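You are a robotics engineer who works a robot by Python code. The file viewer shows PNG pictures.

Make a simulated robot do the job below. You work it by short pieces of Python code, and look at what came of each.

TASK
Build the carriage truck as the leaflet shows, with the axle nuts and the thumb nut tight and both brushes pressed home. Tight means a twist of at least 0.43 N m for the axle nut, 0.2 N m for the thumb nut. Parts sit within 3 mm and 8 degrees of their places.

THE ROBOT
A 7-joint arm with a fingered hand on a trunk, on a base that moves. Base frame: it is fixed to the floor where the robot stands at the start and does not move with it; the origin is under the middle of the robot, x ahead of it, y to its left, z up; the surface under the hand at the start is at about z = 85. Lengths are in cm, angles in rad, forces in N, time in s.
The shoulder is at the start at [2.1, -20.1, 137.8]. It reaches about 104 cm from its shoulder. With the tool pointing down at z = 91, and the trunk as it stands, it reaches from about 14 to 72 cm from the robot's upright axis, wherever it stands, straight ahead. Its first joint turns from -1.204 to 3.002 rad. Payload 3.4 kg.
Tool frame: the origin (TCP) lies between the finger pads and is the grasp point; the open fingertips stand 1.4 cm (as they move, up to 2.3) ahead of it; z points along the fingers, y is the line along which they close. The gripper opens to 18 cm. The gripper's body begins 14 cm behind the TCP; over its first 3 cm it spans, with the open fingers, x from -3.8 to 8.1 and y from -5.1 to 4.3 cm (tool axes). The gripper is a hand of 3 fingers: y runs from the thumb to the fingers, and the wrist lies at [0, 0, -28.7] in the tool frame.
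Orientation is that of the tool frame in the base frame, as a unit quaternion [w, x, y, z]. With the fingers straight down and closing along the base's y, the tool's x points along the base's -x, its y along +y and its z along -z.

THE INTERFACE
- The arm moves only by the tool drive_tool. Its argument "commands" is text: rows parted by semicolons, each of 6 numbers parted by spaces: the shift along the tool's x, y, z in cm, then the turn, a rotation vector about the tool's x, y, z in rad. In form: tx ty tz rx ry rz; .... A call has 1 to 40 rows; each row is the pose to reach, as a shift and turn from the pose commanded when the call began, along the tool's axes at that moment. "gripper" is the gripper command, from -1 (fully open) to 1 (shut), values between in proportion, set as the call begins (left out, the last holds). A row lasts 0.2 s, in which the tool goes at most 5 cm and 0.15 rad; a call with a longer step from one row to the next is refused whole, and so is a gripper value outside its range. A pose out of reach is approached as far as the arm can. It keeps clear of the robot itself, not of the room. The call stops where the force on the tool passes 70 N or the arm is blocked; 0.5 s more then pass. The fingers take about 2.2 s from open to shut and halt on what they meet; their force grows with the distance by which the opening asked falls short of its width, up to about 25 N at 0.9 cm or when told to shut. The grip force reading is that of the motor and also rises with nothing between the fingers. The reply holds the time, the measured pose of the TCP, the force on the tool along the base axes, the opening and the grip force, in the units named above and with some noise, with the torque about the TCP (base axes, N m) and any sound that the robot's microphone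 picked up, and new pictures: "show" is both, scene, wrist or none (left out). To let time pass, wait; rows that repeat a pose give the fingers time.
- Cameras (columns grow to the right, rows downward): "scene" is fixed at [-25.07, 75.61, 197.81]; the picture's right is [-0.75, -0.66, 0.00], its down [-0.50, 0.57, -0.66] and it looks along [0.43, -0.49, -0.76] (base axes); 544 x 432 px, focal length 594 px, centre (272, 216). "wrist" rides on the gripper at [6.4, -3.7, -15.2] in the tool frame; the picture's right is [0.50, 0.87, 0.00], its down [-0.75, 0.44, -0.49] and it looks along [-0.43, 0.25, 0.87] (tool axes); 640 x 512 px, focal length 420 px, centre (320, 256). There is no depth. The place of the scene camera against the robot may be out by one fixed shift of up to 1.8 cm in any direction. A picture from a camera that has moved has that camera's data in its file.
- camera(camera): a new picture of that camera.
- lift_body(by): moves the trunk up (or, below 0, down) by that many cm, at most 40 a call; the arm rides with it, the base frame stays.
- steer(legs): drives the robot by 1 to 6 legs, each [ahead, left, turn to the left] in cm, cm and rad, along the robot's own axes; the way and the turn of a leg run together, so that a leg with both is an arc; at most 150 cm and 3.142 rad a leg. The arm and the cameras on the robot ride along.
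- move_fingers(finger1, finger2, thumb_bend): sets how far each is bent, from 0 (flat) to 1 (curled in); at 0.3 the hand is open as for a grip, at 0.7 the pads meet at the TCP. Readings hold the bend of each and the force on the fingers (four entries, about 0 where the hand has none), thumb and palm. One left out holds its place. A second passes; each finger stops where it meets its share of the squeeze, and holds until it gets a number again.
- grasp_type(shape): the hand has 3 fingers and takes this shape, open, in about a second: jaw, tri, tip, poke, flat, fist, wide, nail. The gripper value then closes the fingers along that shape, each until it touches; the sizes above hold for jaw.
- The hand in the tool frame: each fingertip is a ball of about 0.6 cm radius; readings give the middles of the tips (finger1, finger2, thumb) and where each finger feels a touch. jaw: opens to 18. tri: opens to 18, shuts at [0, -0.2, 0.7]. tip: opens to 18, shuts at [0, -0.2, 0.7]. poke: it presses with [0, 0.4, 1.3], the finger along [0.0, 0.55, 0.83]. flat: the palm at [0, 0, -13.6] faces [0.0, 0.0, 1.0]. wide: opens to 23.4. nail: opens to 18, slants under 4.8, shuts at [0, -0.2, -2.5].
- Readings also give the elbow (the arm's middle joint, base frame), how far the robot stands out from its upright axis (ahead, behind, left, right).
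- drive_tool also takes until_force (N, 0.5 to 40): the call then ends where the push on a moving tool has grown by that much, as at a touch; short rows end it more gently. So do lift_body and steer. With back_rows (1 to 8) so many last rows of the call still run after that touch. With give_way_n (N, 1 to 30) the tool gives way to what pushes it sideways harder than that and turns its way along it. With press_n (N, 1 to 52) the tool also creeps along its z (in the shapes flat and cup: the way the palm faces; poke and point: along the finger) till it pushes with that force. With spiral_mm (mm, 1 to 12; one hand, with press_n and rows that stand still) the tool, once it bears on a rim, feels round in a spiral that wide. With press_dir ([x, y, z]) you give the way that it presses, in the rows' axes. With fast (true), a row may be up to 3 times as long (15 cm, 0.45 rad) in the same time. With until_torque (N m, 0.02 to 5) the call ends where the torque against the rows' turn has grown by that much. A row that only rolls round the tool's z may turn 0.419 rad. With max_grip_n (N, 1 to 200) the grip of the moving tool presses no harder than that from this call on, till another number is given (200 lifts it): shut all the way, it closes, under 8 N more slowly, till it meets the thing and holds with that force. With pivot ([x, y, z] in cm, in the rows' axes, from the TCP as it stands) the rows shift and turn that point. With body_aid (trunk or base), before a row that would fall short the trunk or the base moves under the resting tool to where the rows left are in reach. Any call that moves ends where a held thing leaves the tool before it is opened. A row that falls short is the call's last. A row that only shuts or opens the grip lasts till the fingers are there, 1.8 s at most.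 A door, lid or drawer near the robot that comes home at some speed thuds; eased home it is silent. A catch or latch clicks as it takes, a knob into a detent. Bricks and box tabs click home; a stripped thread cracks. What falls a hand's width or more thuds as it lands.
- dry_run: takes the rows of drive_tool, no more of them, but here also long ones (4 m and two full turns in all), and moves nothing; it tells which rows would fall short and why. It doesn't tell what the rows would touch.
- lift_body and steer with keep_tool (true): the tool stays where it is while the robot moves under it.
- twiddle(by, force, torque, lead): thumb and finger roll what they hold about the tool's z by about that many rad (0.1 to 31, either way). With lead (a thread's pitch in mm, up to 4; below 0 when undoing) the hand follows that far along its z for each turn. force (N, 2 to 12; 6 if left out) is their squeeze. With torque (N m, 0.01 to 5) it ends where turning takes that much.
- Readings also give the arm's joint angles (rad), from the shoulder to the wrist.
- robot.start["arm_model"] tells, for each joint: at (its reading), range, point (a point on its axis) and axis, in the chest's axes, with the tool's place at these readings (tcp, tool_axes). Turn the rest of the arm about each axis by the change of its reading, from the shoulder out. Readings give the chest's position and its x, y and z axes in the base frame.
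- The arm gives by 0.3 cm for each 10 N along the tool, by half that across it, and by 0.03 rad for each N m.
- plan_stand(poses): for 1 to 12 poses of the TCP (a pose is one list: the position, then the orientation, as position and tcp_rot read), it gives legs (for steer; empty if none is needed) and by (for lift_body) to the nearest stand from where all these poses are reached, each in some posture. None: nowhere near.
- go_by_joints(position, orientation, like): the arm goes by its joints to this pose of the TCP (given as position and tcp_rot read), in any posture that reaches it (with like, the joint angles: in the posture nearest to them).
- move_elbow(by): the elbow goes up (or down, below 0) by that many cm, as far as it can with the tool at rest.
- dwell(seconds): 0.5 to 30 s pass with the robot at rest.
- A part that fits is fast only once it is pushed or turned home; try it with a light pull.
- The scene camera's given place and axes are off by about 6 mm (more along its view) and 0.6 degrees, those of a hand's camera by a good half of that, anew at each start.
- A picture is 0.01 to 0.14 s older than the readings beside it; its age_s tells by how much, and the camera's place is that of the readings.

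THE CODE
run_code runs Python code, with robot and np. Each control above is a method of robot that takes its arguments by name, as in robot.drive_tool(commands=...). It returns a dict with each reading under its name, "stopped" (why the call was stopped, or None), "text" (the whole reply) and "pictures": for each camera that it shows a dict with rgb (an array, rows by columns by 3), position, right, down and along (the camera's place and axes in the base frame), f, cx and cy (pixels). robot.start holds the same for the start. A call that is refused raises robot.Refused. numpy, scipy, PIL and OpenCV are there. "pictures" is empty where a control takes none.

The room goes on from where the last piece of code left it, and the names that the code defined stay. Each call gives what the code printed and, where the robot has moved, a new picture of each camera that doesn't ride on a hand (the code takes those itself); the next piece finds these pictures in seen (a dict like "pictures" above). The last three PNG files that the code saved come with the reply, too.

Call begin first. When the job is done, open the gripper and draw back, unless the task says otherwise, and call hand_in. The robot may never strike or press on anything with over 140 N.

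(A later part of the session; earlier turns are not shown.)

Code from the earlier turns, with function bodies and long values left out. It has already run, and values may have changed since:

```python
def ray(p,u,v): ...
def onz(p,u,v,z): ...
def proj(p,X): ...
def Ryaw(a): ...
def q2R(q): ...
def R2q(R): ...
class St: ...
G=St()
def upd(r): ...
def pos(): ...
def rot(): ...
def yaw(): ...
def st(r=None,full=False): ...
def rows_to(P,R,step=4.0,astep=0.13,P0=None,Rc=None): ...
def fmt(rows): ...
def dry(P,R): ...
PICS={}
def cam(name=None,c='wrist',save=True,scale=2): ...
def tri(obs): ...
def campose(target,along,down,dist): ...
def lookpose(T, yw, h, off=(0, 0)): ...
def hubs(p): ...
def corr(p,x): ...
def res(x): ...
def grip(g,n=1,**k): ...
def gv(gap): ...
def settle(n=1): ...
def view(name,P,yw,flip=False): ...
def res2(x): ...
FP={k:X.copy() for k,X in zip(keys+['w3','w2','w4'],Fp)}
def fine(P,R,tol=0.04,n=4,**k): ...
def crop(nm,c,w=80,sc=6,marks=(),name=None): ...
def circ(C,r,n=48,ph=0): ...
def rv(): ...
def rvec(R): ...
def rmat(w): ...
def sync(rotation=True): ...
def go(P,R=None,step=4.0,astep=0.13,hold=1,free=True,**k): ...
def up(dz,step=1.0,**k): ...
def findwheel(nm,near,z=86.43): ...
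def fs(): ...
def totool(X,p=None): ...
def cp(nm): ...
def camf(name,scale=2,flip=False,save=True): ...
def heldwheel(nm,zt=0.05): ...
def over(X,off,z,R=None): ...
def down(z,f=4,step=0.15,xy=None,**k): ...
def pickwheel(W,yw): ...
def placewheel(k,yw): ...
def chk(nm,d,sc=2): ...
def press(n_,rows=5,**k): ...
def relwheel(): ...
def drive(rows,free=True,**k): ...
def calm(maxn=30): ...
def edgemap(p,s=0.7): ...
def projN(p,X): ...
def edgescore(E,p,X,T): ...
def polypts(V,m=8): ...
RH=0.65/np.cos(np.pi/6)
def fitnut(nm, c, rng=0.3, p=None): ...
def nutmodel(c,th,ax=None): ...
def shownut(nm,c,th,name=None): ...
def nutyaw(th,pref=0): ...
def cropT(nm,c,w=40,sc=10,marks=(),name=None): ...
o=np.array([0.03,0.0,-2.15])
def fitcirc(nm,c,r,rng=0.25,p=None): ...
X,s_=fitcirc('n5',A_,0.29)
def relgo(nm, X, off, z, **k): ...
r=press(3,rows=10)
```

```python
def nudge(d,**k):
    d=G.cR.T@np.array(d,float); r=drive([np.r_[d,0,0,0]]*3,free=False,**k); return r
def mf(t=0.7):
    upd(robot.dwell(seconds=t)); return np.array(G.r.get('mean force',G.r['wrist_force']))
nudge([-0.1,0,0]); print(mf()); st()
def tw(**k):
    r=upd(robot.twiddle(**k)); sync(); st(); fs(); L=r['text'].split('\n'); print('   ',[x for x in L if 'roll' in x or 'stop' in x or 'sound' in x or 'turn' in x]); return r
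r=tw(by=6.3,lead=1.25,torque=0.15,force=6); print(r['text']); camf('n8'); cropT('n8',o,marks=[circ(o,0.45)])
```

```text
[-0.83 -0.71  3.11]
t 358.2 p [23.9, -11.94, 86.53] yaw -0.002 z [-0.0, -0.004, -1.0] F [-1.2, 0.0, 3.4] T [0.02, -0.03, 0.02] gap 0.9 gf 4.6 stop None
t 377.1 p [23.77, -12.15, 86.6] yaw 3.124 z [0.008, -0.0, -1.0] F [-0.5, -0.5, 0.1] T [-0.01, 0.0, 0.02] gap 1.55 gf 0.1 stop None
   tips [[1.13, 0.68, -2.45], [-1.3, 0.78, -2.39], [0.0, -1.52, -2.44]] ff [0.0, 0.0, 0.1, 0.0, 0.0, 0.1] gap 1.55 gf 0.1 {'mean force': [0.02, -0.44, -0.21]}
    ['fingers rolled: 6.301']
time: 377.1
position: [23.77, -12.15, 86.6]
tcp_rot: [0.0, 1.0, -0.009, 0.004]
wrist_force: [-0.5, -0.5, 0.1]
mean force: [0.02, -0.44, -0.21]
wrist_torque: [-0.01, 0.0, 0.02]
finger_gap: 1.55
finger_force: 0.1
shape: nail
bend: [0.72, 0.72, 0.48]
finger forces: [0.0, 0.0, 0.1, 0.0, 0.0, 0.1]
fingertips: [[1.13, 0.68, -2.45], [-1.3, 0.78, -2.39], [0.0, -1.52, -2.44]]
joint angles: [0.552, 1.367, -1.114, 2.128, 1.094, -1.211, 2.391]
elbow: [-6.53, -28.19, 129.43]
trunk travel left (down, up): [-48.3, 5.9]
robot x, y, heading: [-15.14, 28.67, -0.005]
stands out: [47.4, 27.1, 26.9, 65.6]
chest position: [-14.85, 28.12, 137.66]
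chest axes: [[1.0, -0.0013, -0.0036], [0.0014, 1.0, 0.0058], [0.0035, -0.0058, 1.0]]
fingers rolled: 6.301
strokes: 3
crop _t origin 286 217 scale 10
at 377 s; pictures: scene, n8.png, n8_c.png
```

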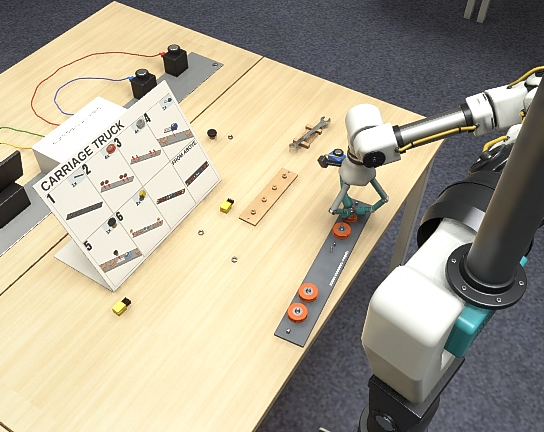

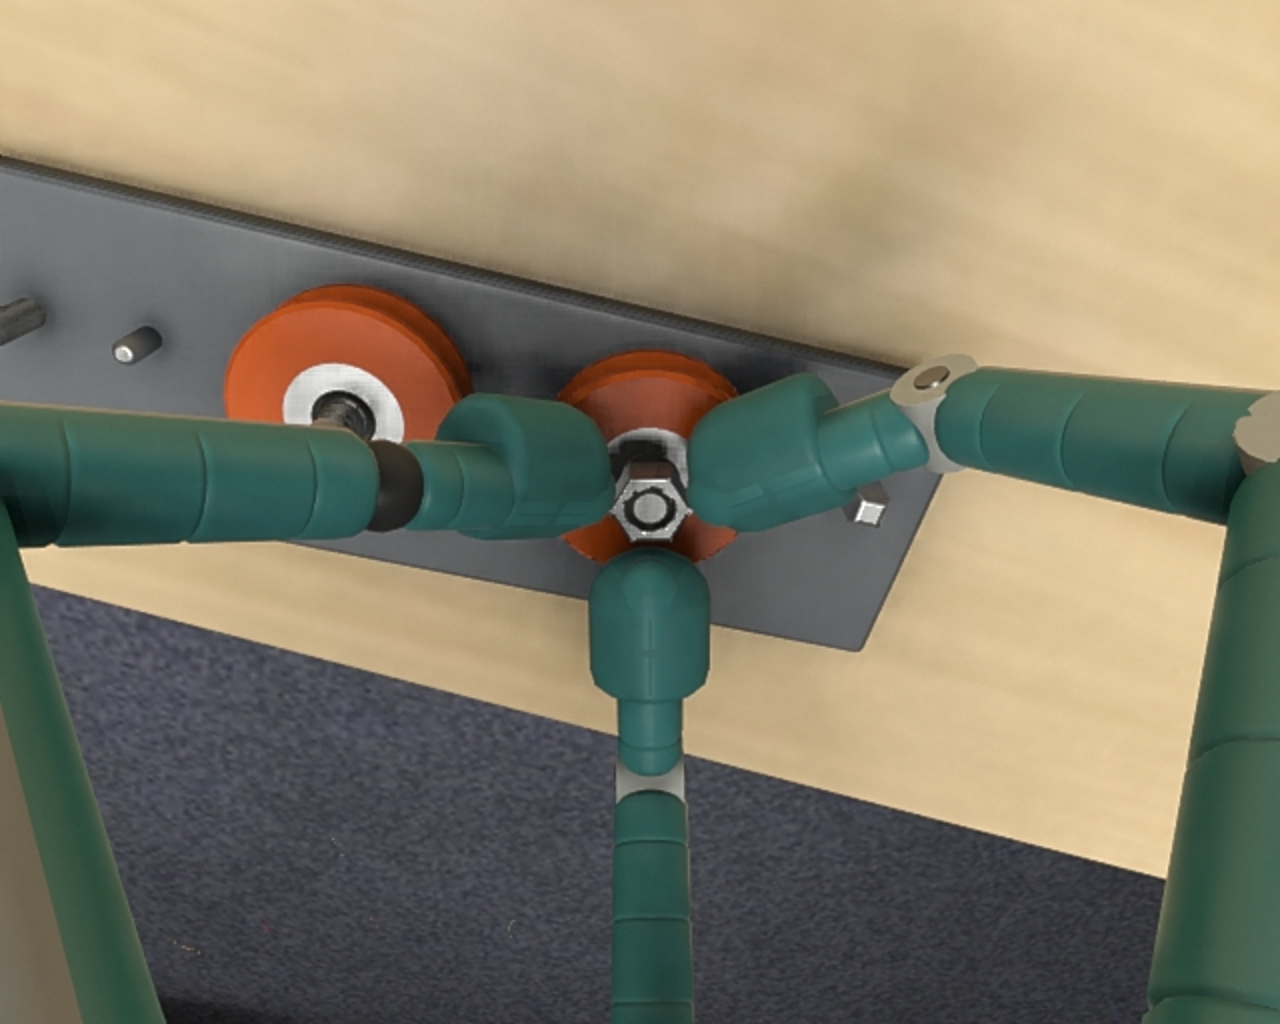

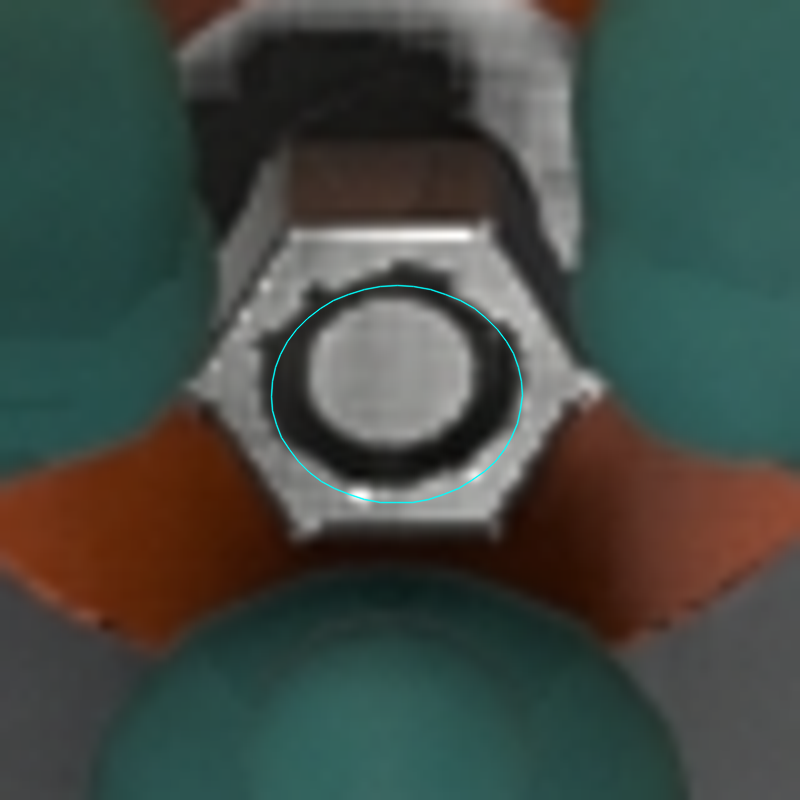

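```python
r=tw(by=12.6,lead=1.25,torque=0.15,force=6); print(r['text'].split('\n')[-3:]); camf('n8'); cropT('n8',o,marks=[circ(o,0.45)]); print(G.r['joint angles'])
```

```text
t 394.8 p [23.72, -12.19, 86.89] yaw -0.501 z [-0.004, 0.007, -1.0] F [-0.9, -0.2, 0.7] T [0.0, -0.02, 0.05] gap 0.0 gf 5.7 stop the grip shut on nothing
   tips [[0.52, 0.36, -2.55], [-0.51, 0.22, -2.44], [-0.03, -0.46, -2.58]] ff [0.1, 0.0, 0.1, 0.1, 0.0, 0.0] gap 0.0 gf 5.7 {'mean force': [-0.95, -1.39, 0.47]}
    ['fingers rolled: 0.332', 'stopped: the grip shut on nothing']
['fingers rolled: 0.332', 'strokes: 1', 'stopped: the grip shut on nothing']
crop _t origin 286 217 scale 10
[0.597, 1.372, -1.15, 2.119, 1.124, -1.213, -0.284]
at 395 s; pictures: scene, n8.png, n8_c.png
```

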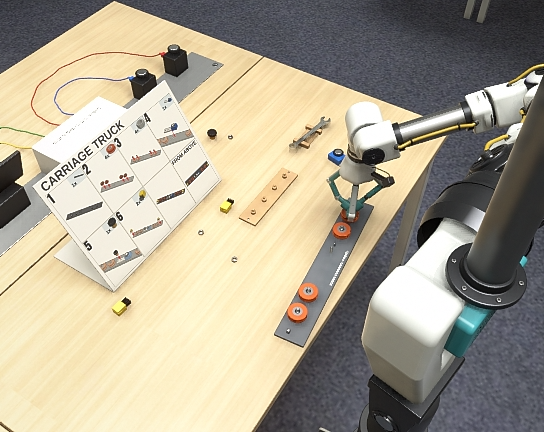

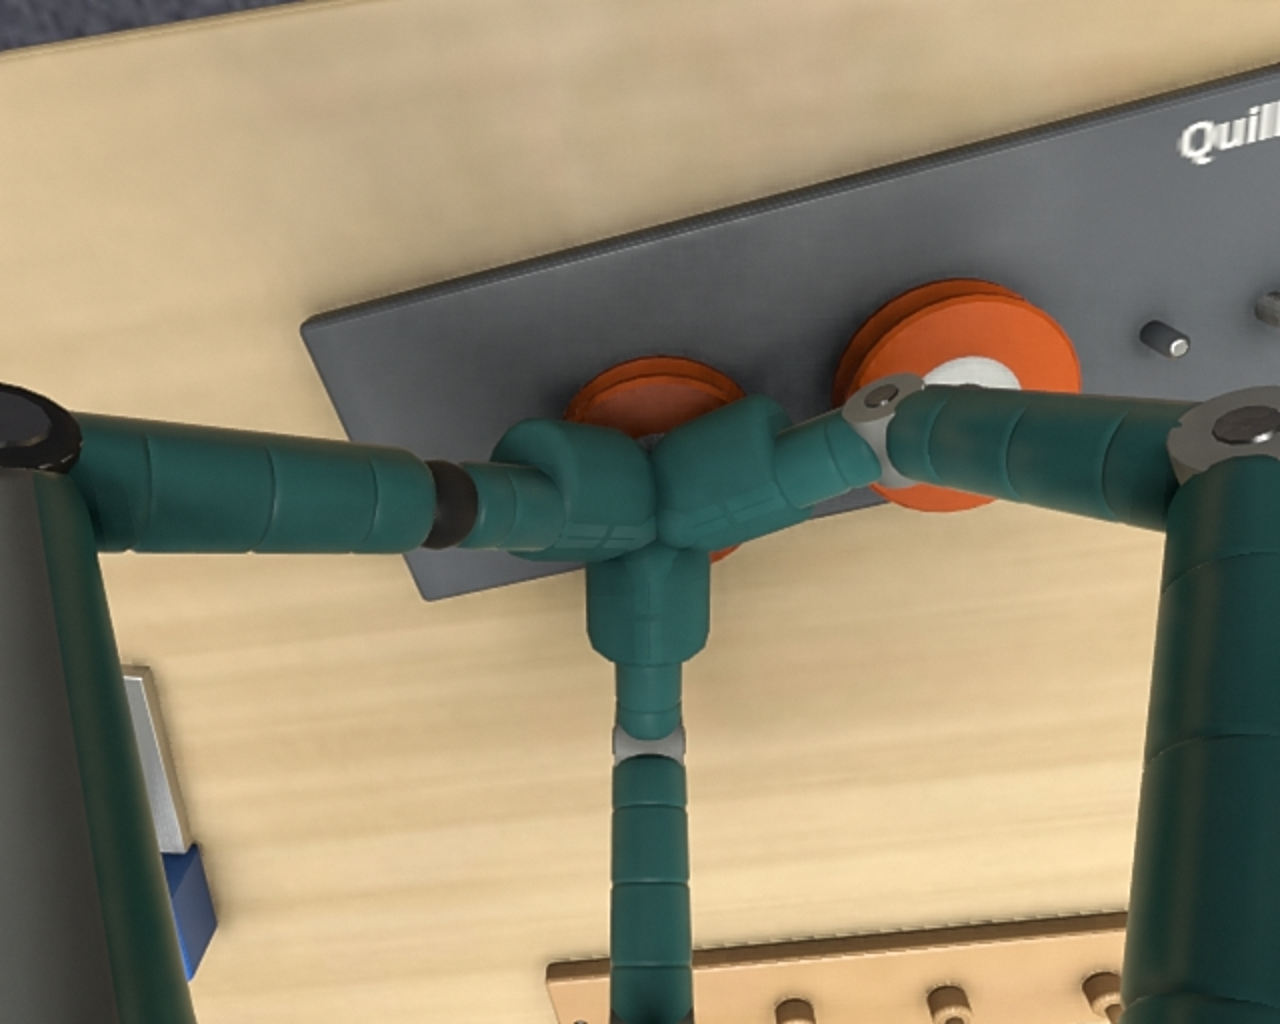

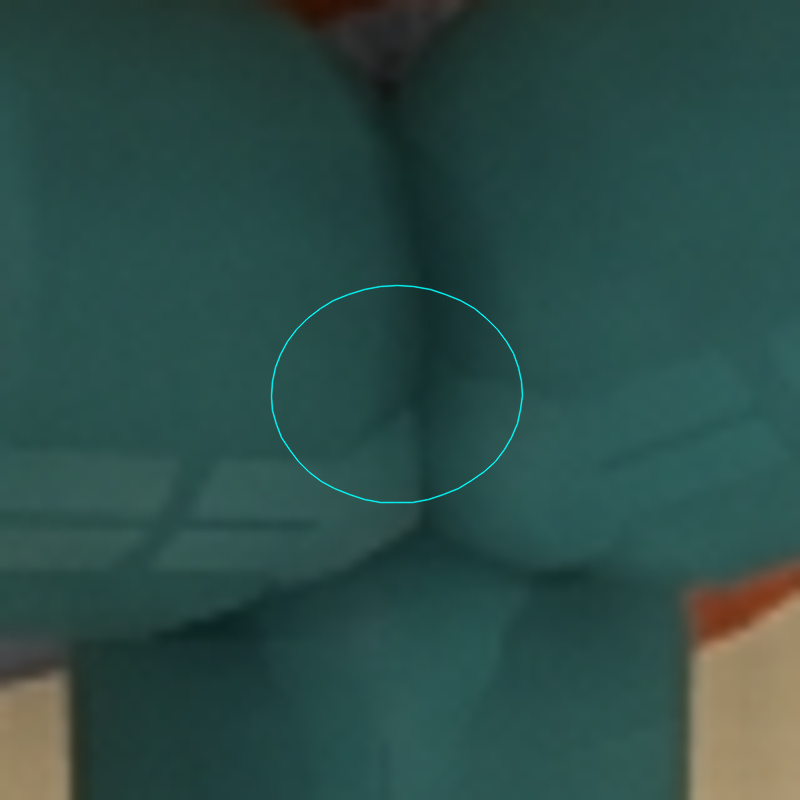

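```python
grip(gv(2.6),2); go(G.cP+[0,0,6],-0.5,step=1.5); upd(robot.grasp_type(shape='tip')); grip(gv(2.8),2); fs()
go([23.72,-12.1,90.3],-0.5,step=1); settle(); st(); camf('n9')
X,s_=fitcirc('n9',FP['a4'],0.29); c,th,sc=fitnut('n9',X+[0,0,0.03],rng=0.12); print(X,c,np.degrees(th)); shownut('n9',c,th)
```

```text
tips [[1.85, 0.99, 0.75], [-1.78, 1.01, 0.67], [-0.01, -2.02, 0.74]] ff [0.1, 0.1, 0.0, 0.1, 0.0, 0.0] gap 2.75 gf 0.0 {'mean force': [-0.01, 0.09, -0.03]}
t 402.6 p [23.66, -12.13, 90.31] yaw -0.497 z [0.0, 0.0, -1.0] F [0.7, -0.6, 0.3] T [0.02, -0.01, 0.01] gap 2.83 gf 0.1 stop None
[ 23.81 -11.99  88.47] [ 23.8  -11.97  88.5 ] 13.755908174671816
crop n9 origin 287 175 scale 9
at 403 s; pictures: scene, n9.png, n9_c.png
```

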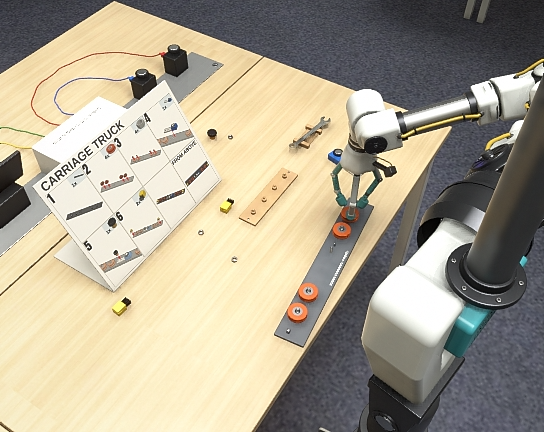

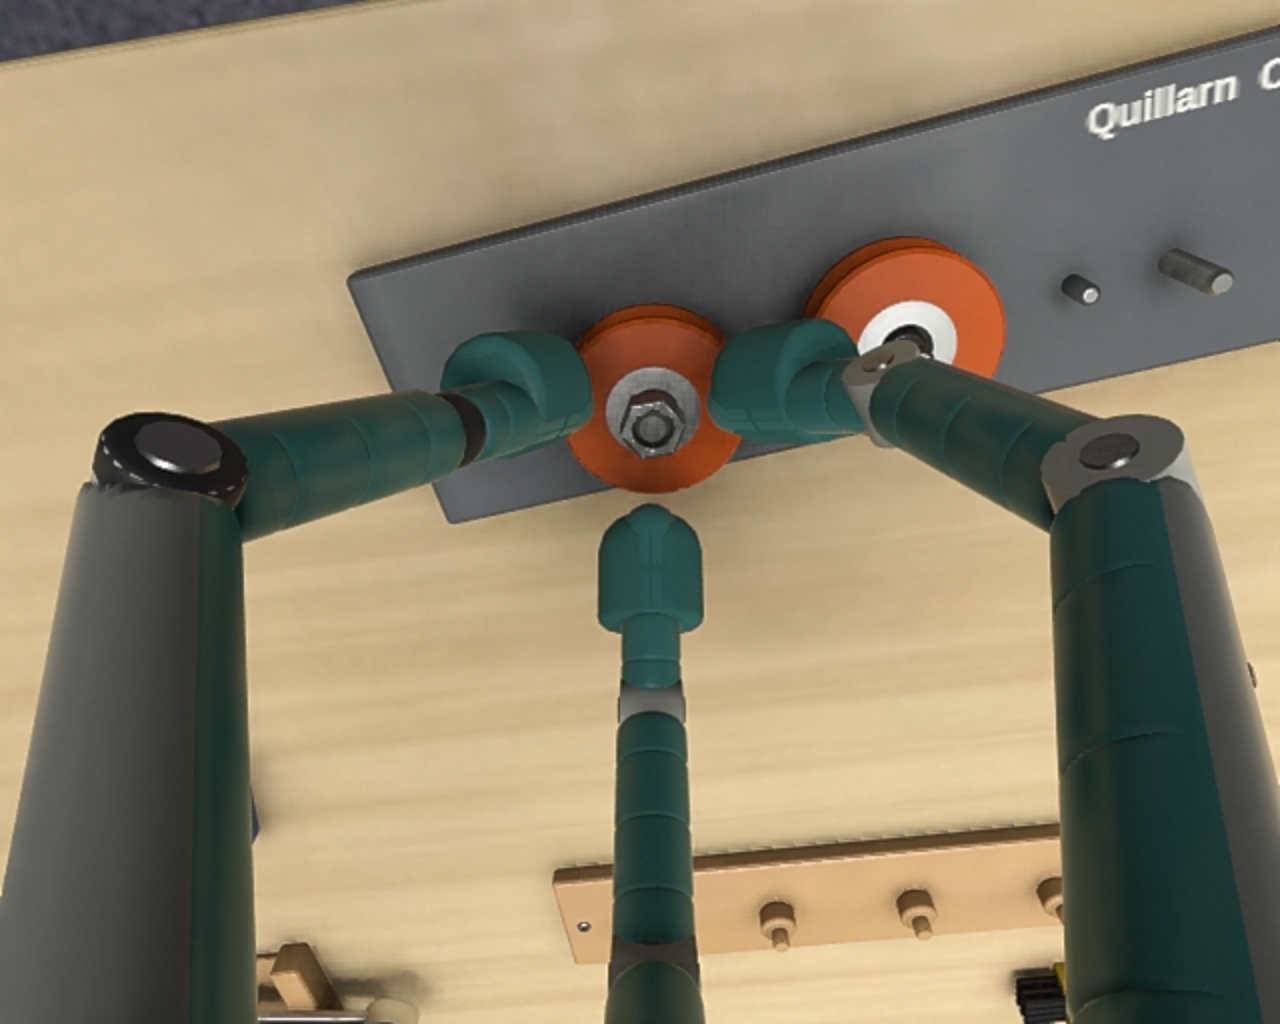

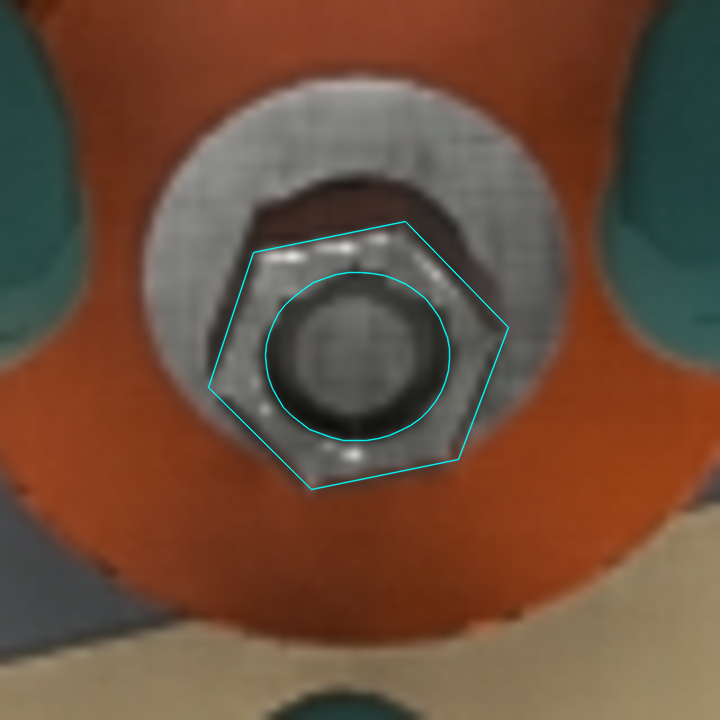

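```python
yw=nutyaw(th,0.8); print(yw)
go([c[0],c[1],90.0],yw,astep=0.14); settle(); camf('n9',save=False); X,s_=fitcirc('n9',FP['a4'],0.29); print(X); st(); print(G.r['joint angles'])
relgo('n9',X,[0,0,0.7],89.5,step=0.5)
down(88.3,f=2.5,step=0.08); print(mf()); st(); fs(); camf('n10')
```

```text
0.7636846648483253
[ 23.72 -12.    88.47]
t 405.5 p [23.71, -12.01, 89.95] yaw 0.762 z [-0.001, 0.002, -1.0] F [0.6, -0.4, 1.4] T [-0.01, 0.01, 0.01] gap 2.8 gf 0.1 stop None
[0.637, 1.403, -1.131, 2.176, 1.162, -1.262, -1.531]
STOPPED stopped in row 11: the force on the tool changed by as much as was asked; the commanded pose now lies on the row's line, as far along as the tool got
t 408.9 p [23.75, -11.99, 88.97] yaw 0.764 z [-0.001, 0.004, -1.0] F [-0.3, 0.1, 1.3] T [0.01, 0.0, -0.03] gap 2.84 gf 0.1 stop stopped in row 11: the force on the tool changed by as much as was asked; the commanded pose now lies on the row's line, as far along as the tool got
[-0.27  0.22  1.19]
t 409.6 p [23.76, -11.99, 88.97] yaw 0.764 z [-0.003, 0.001, -1.0] F [0.7, 0.3, 0.7] T [0.0, 0.0, 0.0] gap 2.84 gf 0.0 stop None
   tips [[1.85, 0.99, 0.75], [-1.78, 1.01, 0.67], [0.03, -2.16, 0.71]] ff [0.0, 1.0, 0.0, 0.0, 0.1, 0.0] gap 2.84 gf 0.0 {'mean force': [-0.27, 0.22, 1.19], 'touch': [None, [-1.86, 0.98, 1.4], None]}
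at 410 s; pictures: scene, n10.png
```

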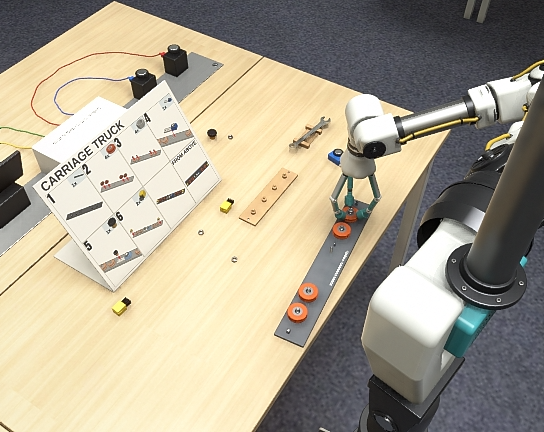

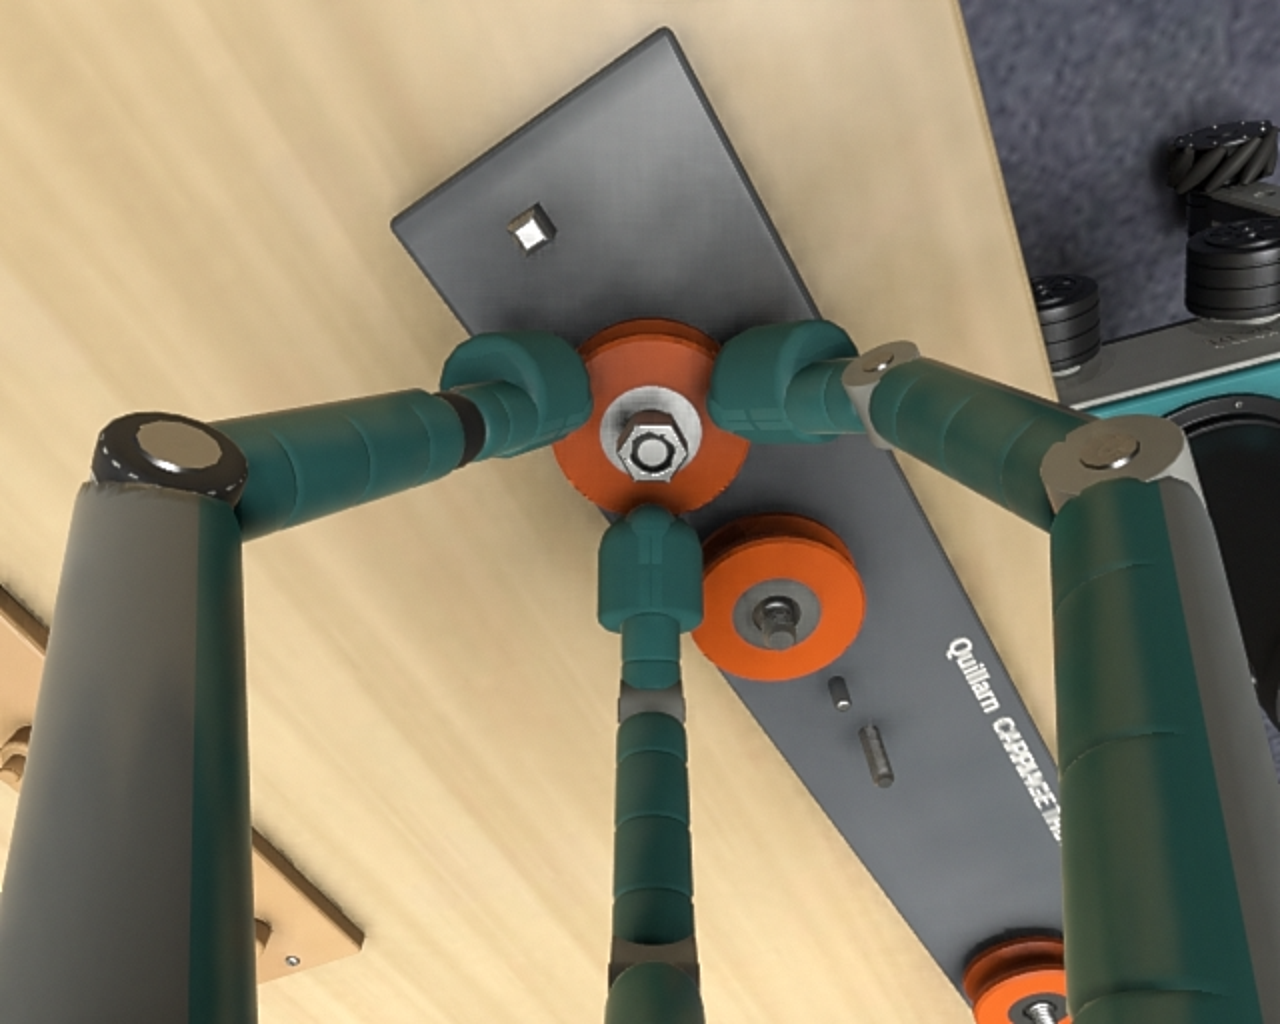

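```python
def turn(a,step=0.3,dz=0,**k):
    n=int(np.ceil(abs(a)/step)); y0=G.cR.copy(); P0=G.cP.copy(); ya=yaw()
    rows=[[0,0,dz*(i+1)/n,0,0,a*(i+1)/n] for i in range(n)]
    r=drive(rows+[rows[-1]],free=False,**k); d=(ya-yaw()-a/2+np.pi)%(2*np.pi)-np.pi+a/2
    return d
nudge([0,0,0.08]); grip(1,3,max_grip_n=8); print(mf()); st(); fs(); camf('n11')
d=turn(np.pi,until_torque=0.12); print('turned',d); print(mf()); st(); fs(); camf('n12'); print(G.r['joint angles'])
```

```text
[ 1.02 -1.02 -0.38]
t 412.8 p [23.77, -12.11, 89.03] yaw 0.758 z [-0.003, 0.001, -1.0] F [1.4, -0.7, 0.0] T [-0.01, -0.03, -0.01] gap 0.95 gf 8.1 stop None
   tips [[1.07, 0.66, 0.68], [-0.86, 0.52, 0.65], [0.01, -1.0, 0.69]] ff [6.6, 6.7, 0.0, 0.0, 8.2, 0.0] gap 0.95 gf 8.1 {'mean force': [1.02, -1.02, -0.38], 'touch': [[0.59, 0.39, 0.69], [-0.49, 0.33, 0.69], [-0.01, -0.63, 0.76]]}
turned 3.1371320412742616
[-1.67  0.15 -0.14]
t 416.4 p [23.77, -11.98, 89.01] yaw -2.377 z [-0.002, -0.001, -1.0] F [-1.1, 0.1, -0.1] T [-0.03, 0.02, 0.02] gap 0.93 gf 7.9 stop None
   tips [[0.92, 0.5, 0.63], [-0.86, 0.52, 0.65], [0.01, -1.0, 0.69]] ff [6.9, 7.2, 0.0, 0.0, 8.3, 0.0] gap 0.93 gf 7.9 {'mean force': [-1.67, 0.15, -0.14], 'touch': [[0.55, 0.28, 0.65], [-0.54, 0.22, 0.68], [-0.01, -0.64, 0.69]]}
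[0.513, 1.382, -1.009, 2.162, 1.143, -1.278, 1.597]
at 416 s; pictures: scene, n11.png, n12.png
```

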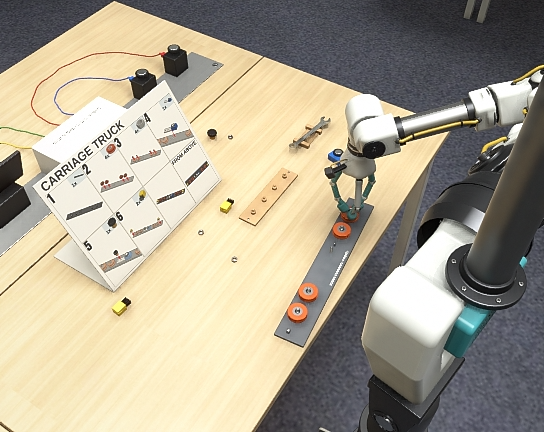

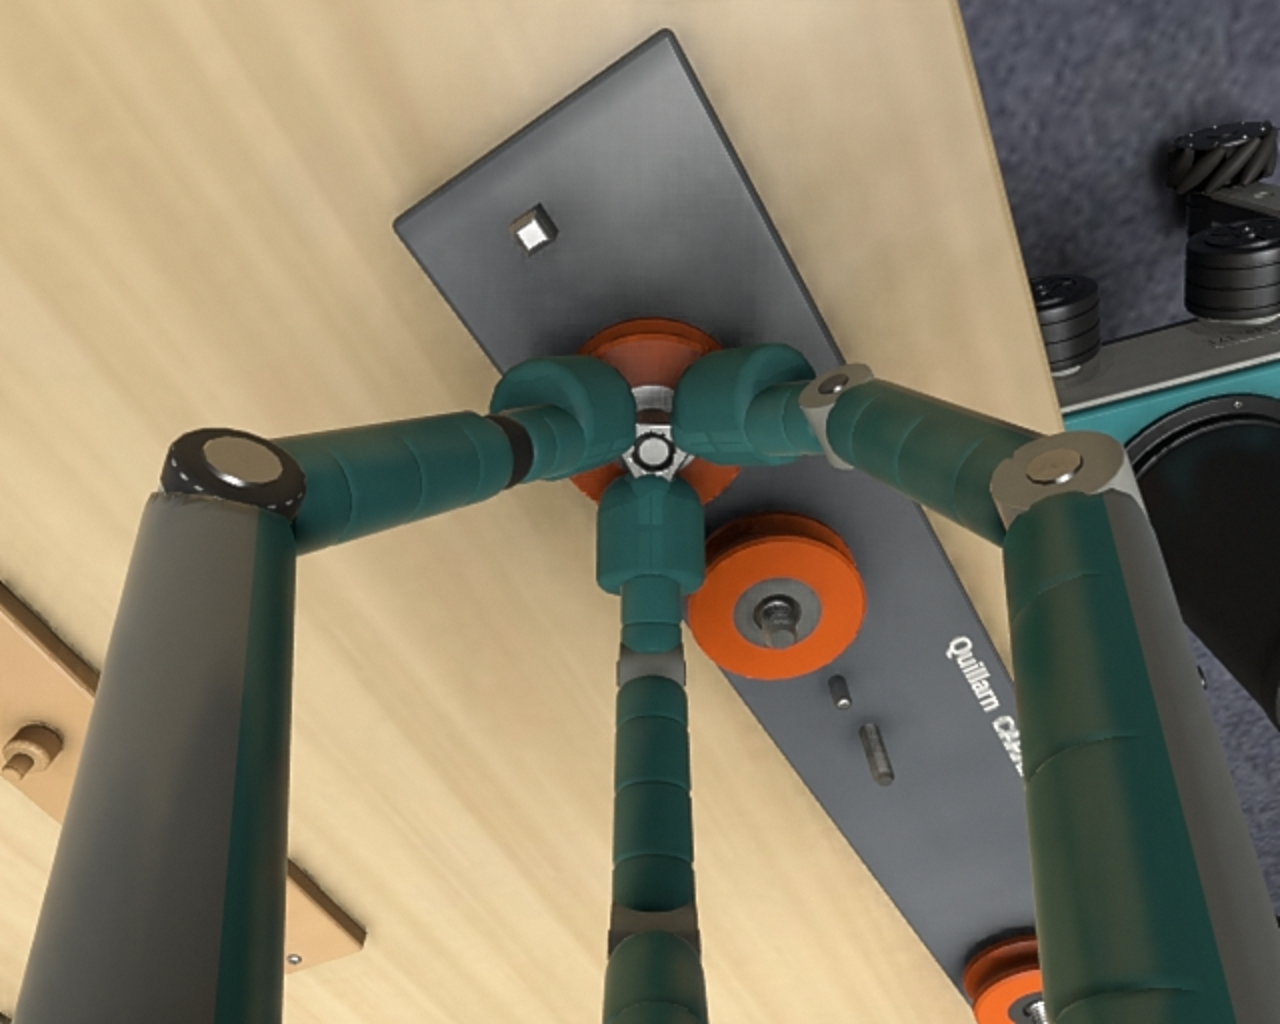

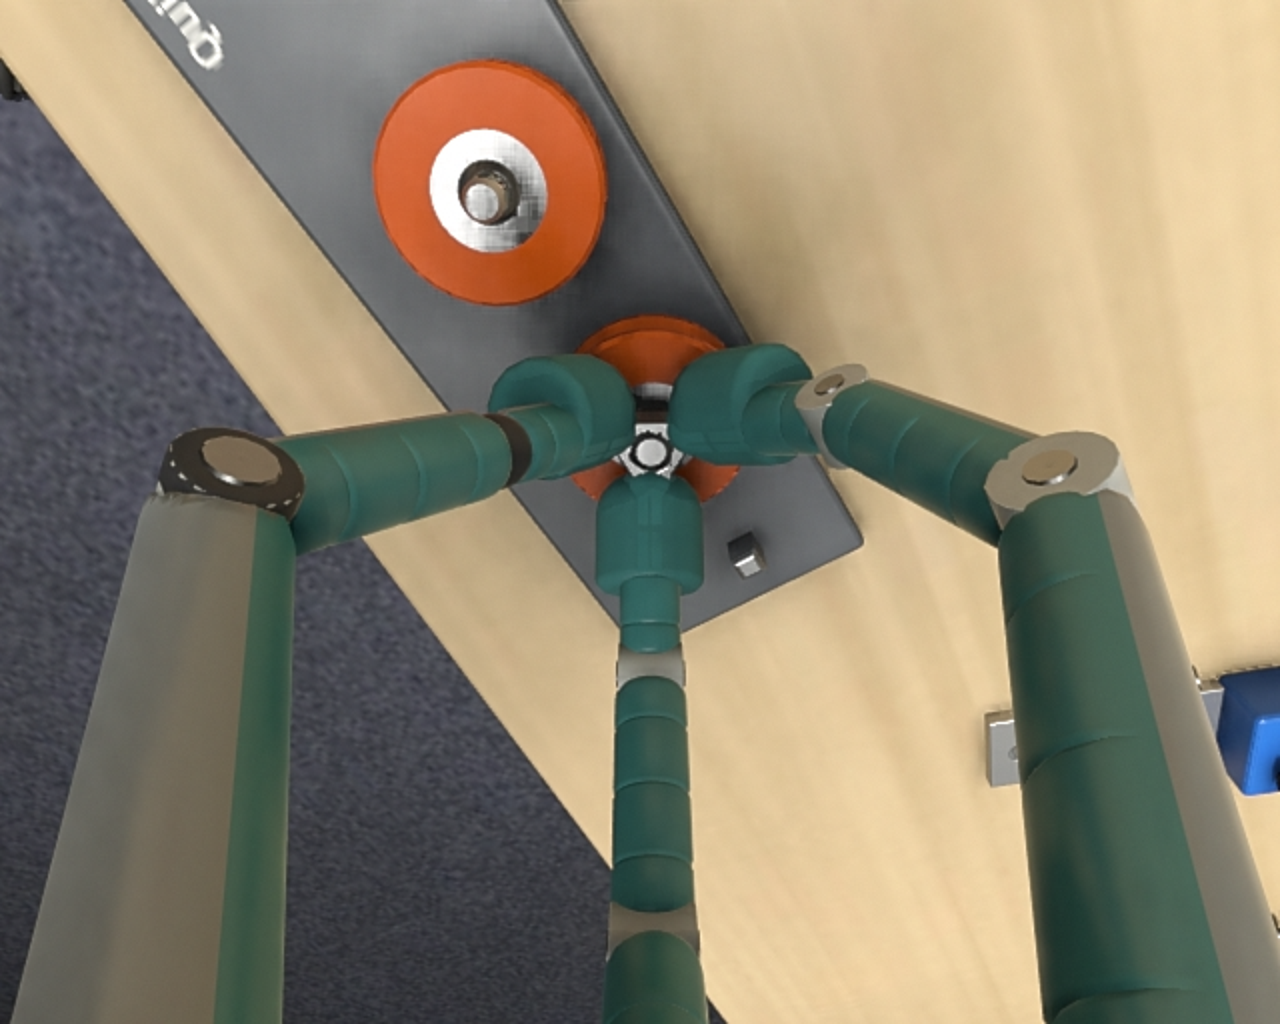

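```python
def stroke(tq=0.12,g=8,a=np.pi,back=np.pi,dz=0):
    grip(gv(2.4),2); turn(-back,step=0.4); grip(1,3,max_grip_n=g); gap=G.r['finger_gap']
    if gap<0.6: print('lost grip'); st(); return None
    d=turn(a,until_torque=tq,dz=dz); s=G.r['stopped']; print('turned %.2f'%d,'gap',gap,G.r['finger_gap'],G.r['position'],G.r['wrist_force'],G.r['wrist_torque'],s); return d
tot=0
for i in range(7):
    d=stroke()
    if d is None or G.r['stopped']: break
fs(); camf('n12'); cropT('n12',[0,0,0.7])
```

```text
turned 3.14 gap 0.95 0.94 [23.76, -11.98, 88.96] [-1.3, -3.5, -0.6] [-0.05, 0.02, -0.02] None
turned 3.14 gap 0.96 0.93 [23.65, -11.98, 88.96] [-0.6, 1.6, -0.8] [0.03, 0.02, 0.02] None
turned 3.14 gap 0.92 0.86 [23.68, -12.04, 89.06] [0.7, -1.7, -0.5] [0.0, 0.0, -0.01] None
turned 3.14 gap 0.91 0.71 [23.76, -12.02, 89.38] [-0.5, 0.3, 4.8] [0.01, 0.04, 0.02] None
turned 3.13 gap 0.87 0.84 [23.65, -12.02, 89.48] [-2.3, -1.1, 8.6] [0.01, 0.02, 0.01] None
turned 3.13 gap 1.02 0.22 [23.98, -11.76, 89.48] [0.0, 1.1, 2.4] [0.02, 0.01, 0.0] stopped in row 12: the held thing left the tool; the commanded pose is now the measured one
   tips [[0.78, -0.21, 0.69], [0.27, 0.34, 0.38], [-0.02, -0.73, 0.59]] ff [0.0, 0.0, 0.0, 0.0, 0.0, 0.0] gap 0.22 gf 4.6 {}
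crop _t origin 285 183 scale 10
at 466 s; pictures: scene, n12.png, n12_c.png
```

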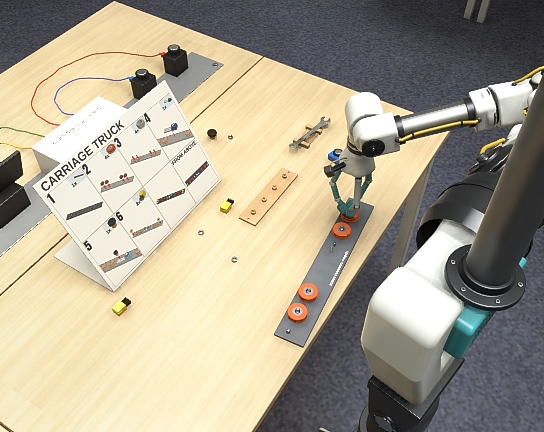

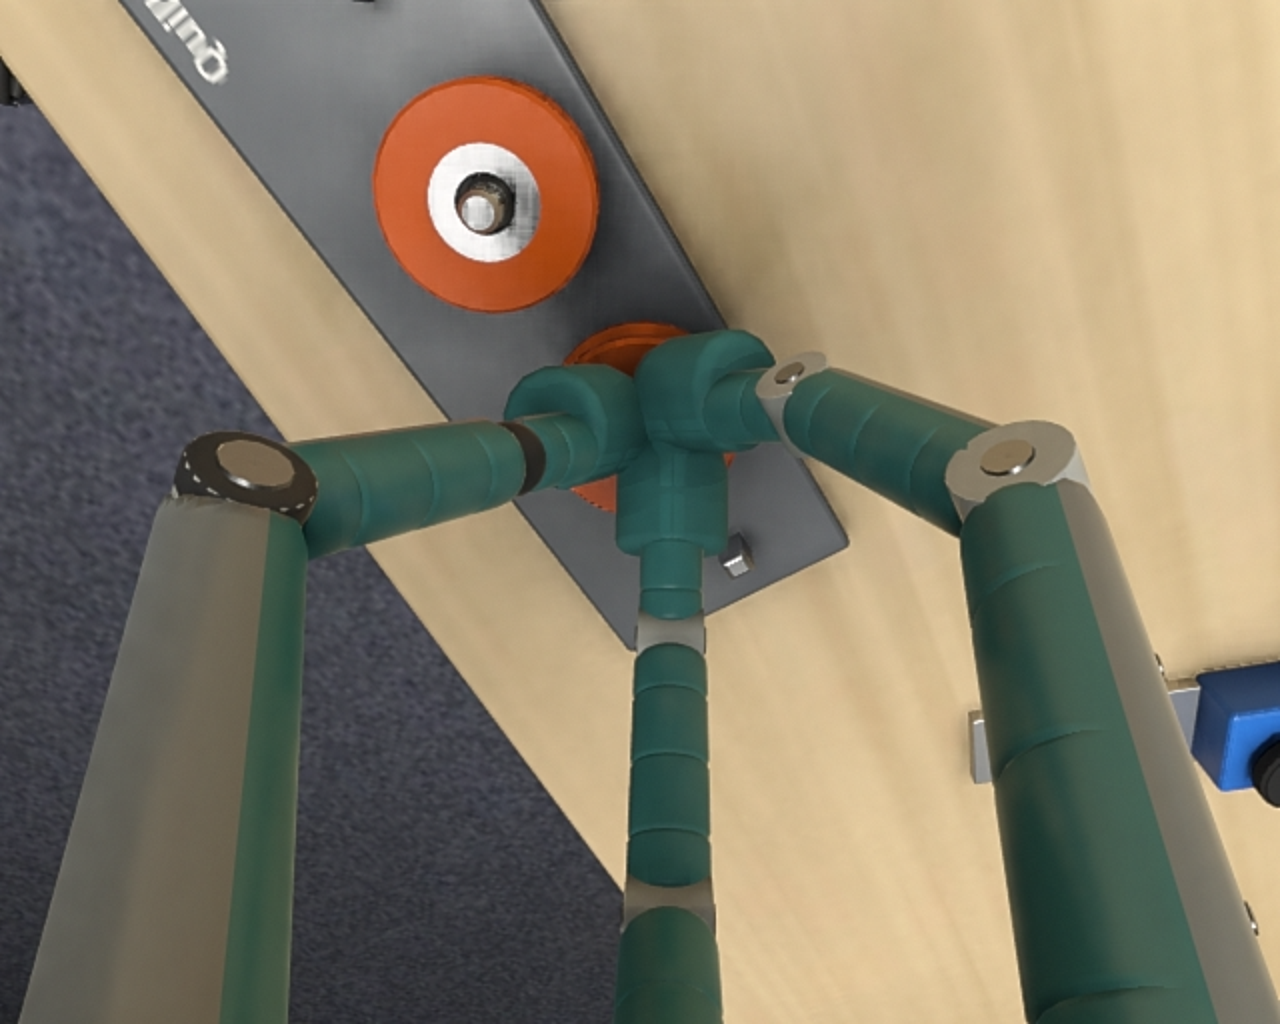

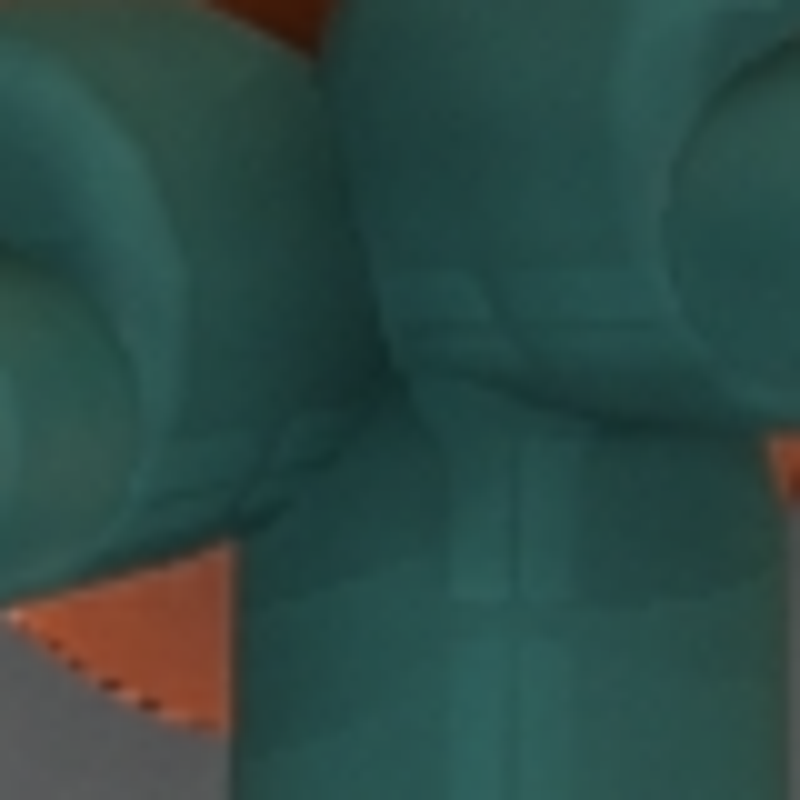

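```python
grip(gv(2.8),2); sync(); go([23.74,-12.0,90.6],yaw()); go([23.74,-12.0,90.6],-0.8,astep=0.14); go([23.74,-12.0,90.3],0.76,astep=0.14); settle(); camf('n9'); st()
def nutpose(nm,k,zn=88.25):
    X,s_=fitcirc(nm,FP[k],0.29); p=cp(nm); E=edgemap(PICS[nm])
    best=max([(edgescore(E,p,*polypts(circ([X[0],X[1],z],RH*0.975,6,th+np.pi/6))),z,th) for z in np.arange(FP[k][2]-0.55,FP[k][2]+0.35,0.025) for th in np.arange(0,np.pi/3,0.02)])
    c=np.array([X[0],X[1],best[1]]); print('axle',X,'nut top below tip %.2f'%(X[2]-best[1]),'th %.1f'%np.degrees(best[2]),'score %.1f'%best[0])
    crop(nm,c,w=40,sc=9,marks=[circ(c,RH,6,best[2]+np.pi/6),circ(X,0.29)]); return X,c,best[2]
X,c,th=nutpose('n9','a4')
```

```text
t 474.6 p [23.58, -12.06, 90.24] yaw 0.762 z [0.002, -0.006, -1.0] F [-0.2, 0.7, 0.1] T [0.0, 0.01, -0.01] gap 2.78 gf 0.1 stop None
axle [ 23.76 -12.03  88.47] nut top below tip 0.17 th 59.6 score 6.8
crop n9 origin 280 172 scale 9
at 475 s; pictures: scene, n9.png, n9_c.png
```

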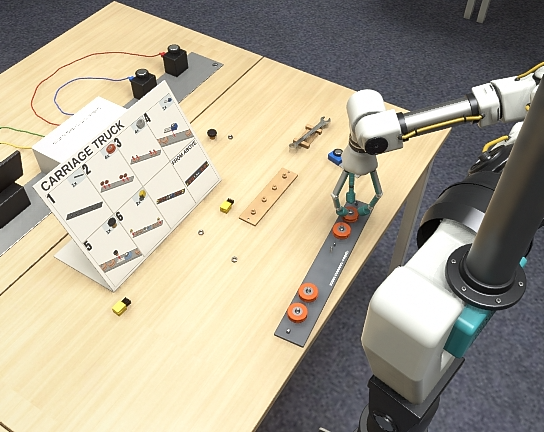

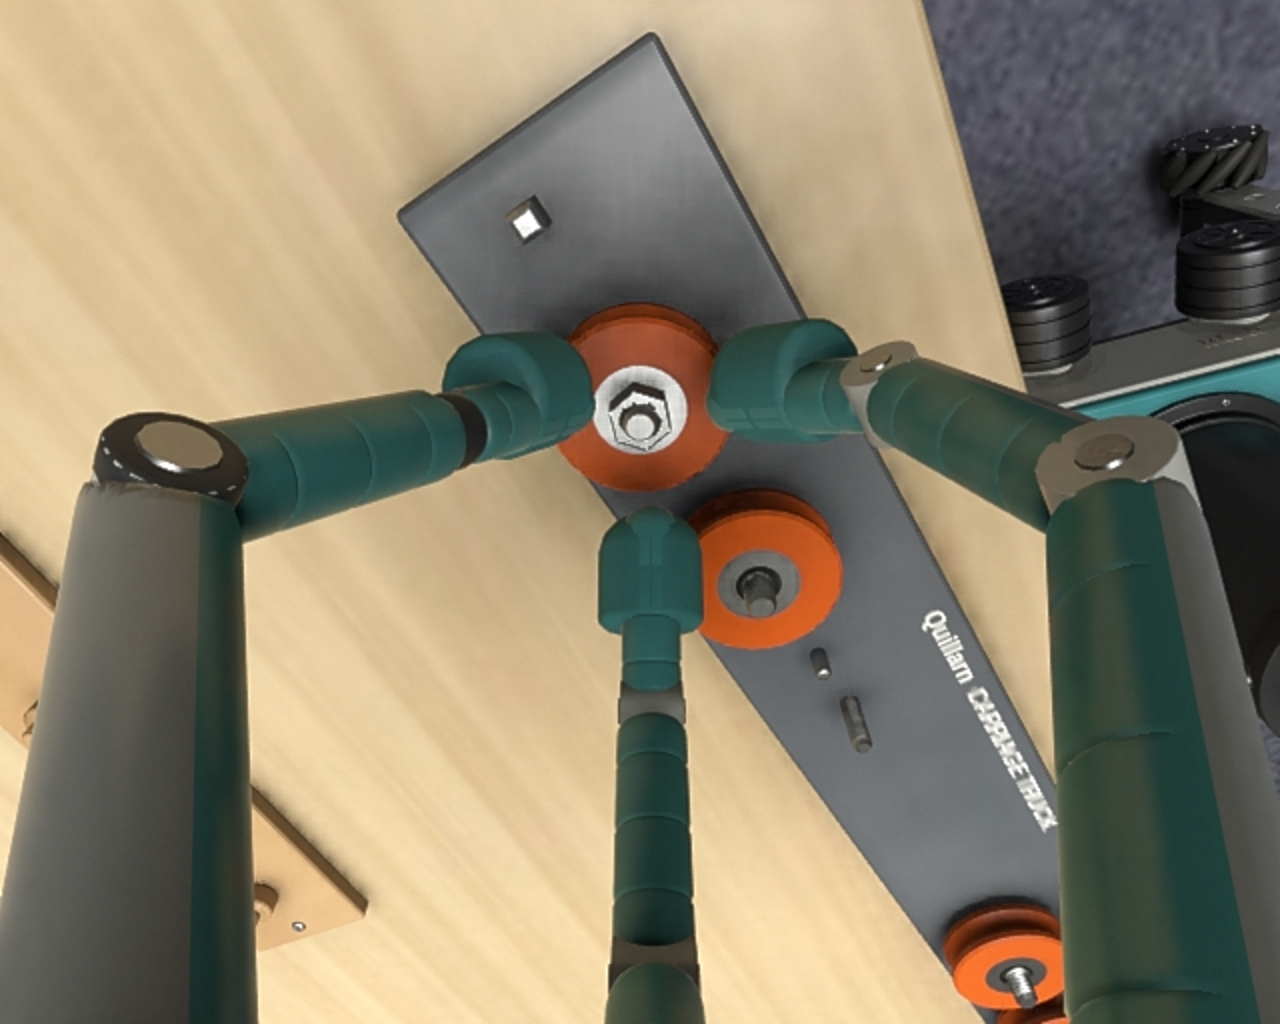

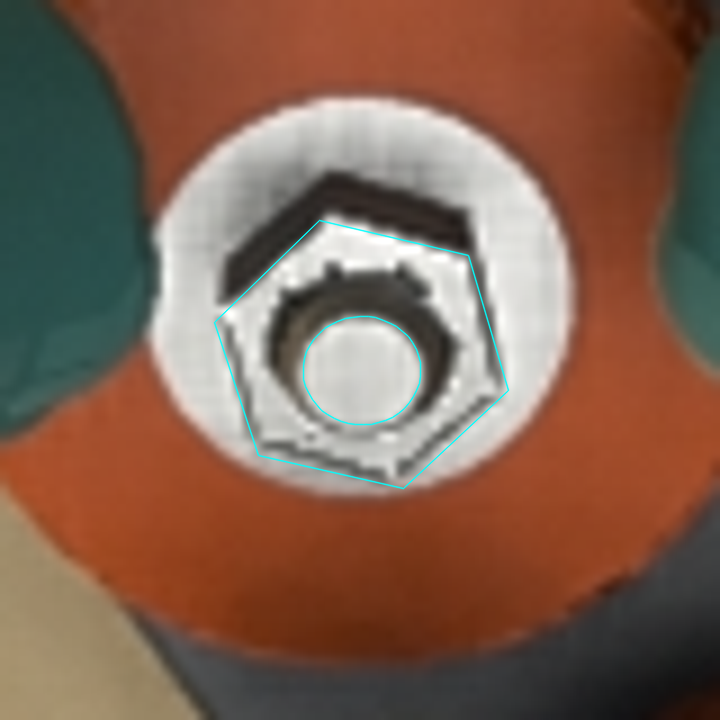

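```python
def mt(n=4):
    T=[];F=[]
    for i in range(n): upd(robot.dwell(seconds=0.5)); T.append(G.r['wrist_torque']); F.append(G.r.get('mean force',G.r['wrist_force']))
    return np.mean(F,0),np.round(np.mean(T,0),3)
yw=nutyaw(th,0.6); go([X[0],X[1],89.6],yw,gripper=gv(2.2)); 
down(88.6,f=2.5,step=0.08); press(6,rows=6); fs()
drive([np.zeros(6)]*5,gripper=1,max_grip_n=14,press_n=6); st(); fs(); print(mt(2)); camf('n11')
for i in range(8):
    drive([[0,0,0,0,0,0.05],[0,0,0,0,0,0.1],[0,0,0,0,0,0.1]],free=False); F,T=mt(2); print(i,'yaw %.3f'%yaw(),pos(),F,T.tolist(),G.r['finger_gap'],G.r['finger forces'])
    if T[2]>0.5 or G.r['finger_gap']<0.6 or pos()[2]>89.25: break
camf('n12')
```

```text
STOPPED stopped in row 14: the force on the tool changed by as much as was asked; the commanded pose now lies on the row's line, as far along as the tool got
t 478.9 p [23.71, -11.95, 88.92] yaw 0.516 z [-0.002, -0.001, -1.0] F [-0.7, 0.5, 1.5] T [0.02, 0.01, 0.02] gap 2.19 gf 0.1 stop stopped in row 14: the force on the tool changed by as much as was asked; the commanded pose now lies on the row's line, as far along as the tool got
t 480.4 p [23.73, -11.96, 88.9] yaw 0.516 z [0.001, -0.002, -1.0] F [-0.4, -0.6, 5.3] T [-0.01, -0.01, 0.0] gap 2.19 gf 0.2 stop None
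    chest axes: [[1.0, -0.0014, -0.003], [0.0014, 1.0, 0.0051], [0.003, -0.0051, 1.0]]
   tips [[1.49, 0.84, 0.67], [-1.57, 0.9, 0.65], [0.06, -1.73, 0.59]] ff [1.1, 3.1, 0.0, 0.0, 1.6, 0.1] gap 2.19 gf 0.2 {'mean force': [-0.31, -0.08, 4.73], 'touch': [[1.51, 1.0, 1.34], [-1.47, 0.77, 1.44], [-0.01, -1.94, 1.36]]}
t 481.9 p [23.8, -12.12, 88.85] yaw 0.516 z [0.002, -0.001, -1.0] F [1.3, -0.5, 2.7] T [-0.02, 0.0, -0.03] gap 1.08 gf 14.3 stop None
   tips [[0.74, 0.59, 0.66], [-0.76, 0.47, 0.73], [-0.1, -0.99, 0.62]] ff [12.5, 14.5, 0.0, 0.1, 14.6, 0.1] gap 1.08 gf 14.3 {'mean force': [0.77, -0.23, 5.08], 'touch': [[0.58, 0.41, 0.72], [-0.62, 0.41, 0.8], [-0.04, -0.54, 0.79]]}
(array([ 1.41, -0.76,  3.21]), array([0.02, 0.  , 0.01]))
0 yaw 0.415 [ 23.82 -12.07  88.85] [ 0.72 -0.99  4.51] [-0.02, 0.01, -0.02] 1.01 [14.8, 13.4, 0.1, 0.0, 16.0, 0.0]
1 yaw 0.321 [ 23.84 -12.07  88.85] [ 0.29 -0.65  5.21] [-0.01, 0.025, 0.075] 1.0 [17.1, 13.2, 0.0, 0.0, 16.1, 0.0]
2 yaw 0.218 [ 23.82 -12.1   88.84] [ 1.58 -0.15  5.12] [-0.015, 0.0, 0.105] 1.05 [15.8, 15.5, 0.0, 0.0, 17.4, 0.0]
3 yaw 0.126 [ 23.83 -12.12  88.83] [ 0.3  -0.73  5.42] [-0.035, 0.045, 0.19] 1.09 [18.6, 15.9, 0.0, 0.1, 18.4, 0.0]
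4 yaw 0.018 [ 23.4  -11.85  88.74] [-6.03  0.22  4.52] [0.04, 0.025, 0.045] 0.41 [13.4, 0.0, 0.1, 0.0, 0.1, 0.1]
at 493 s; pictures: scene, n11.png, n12.png
```

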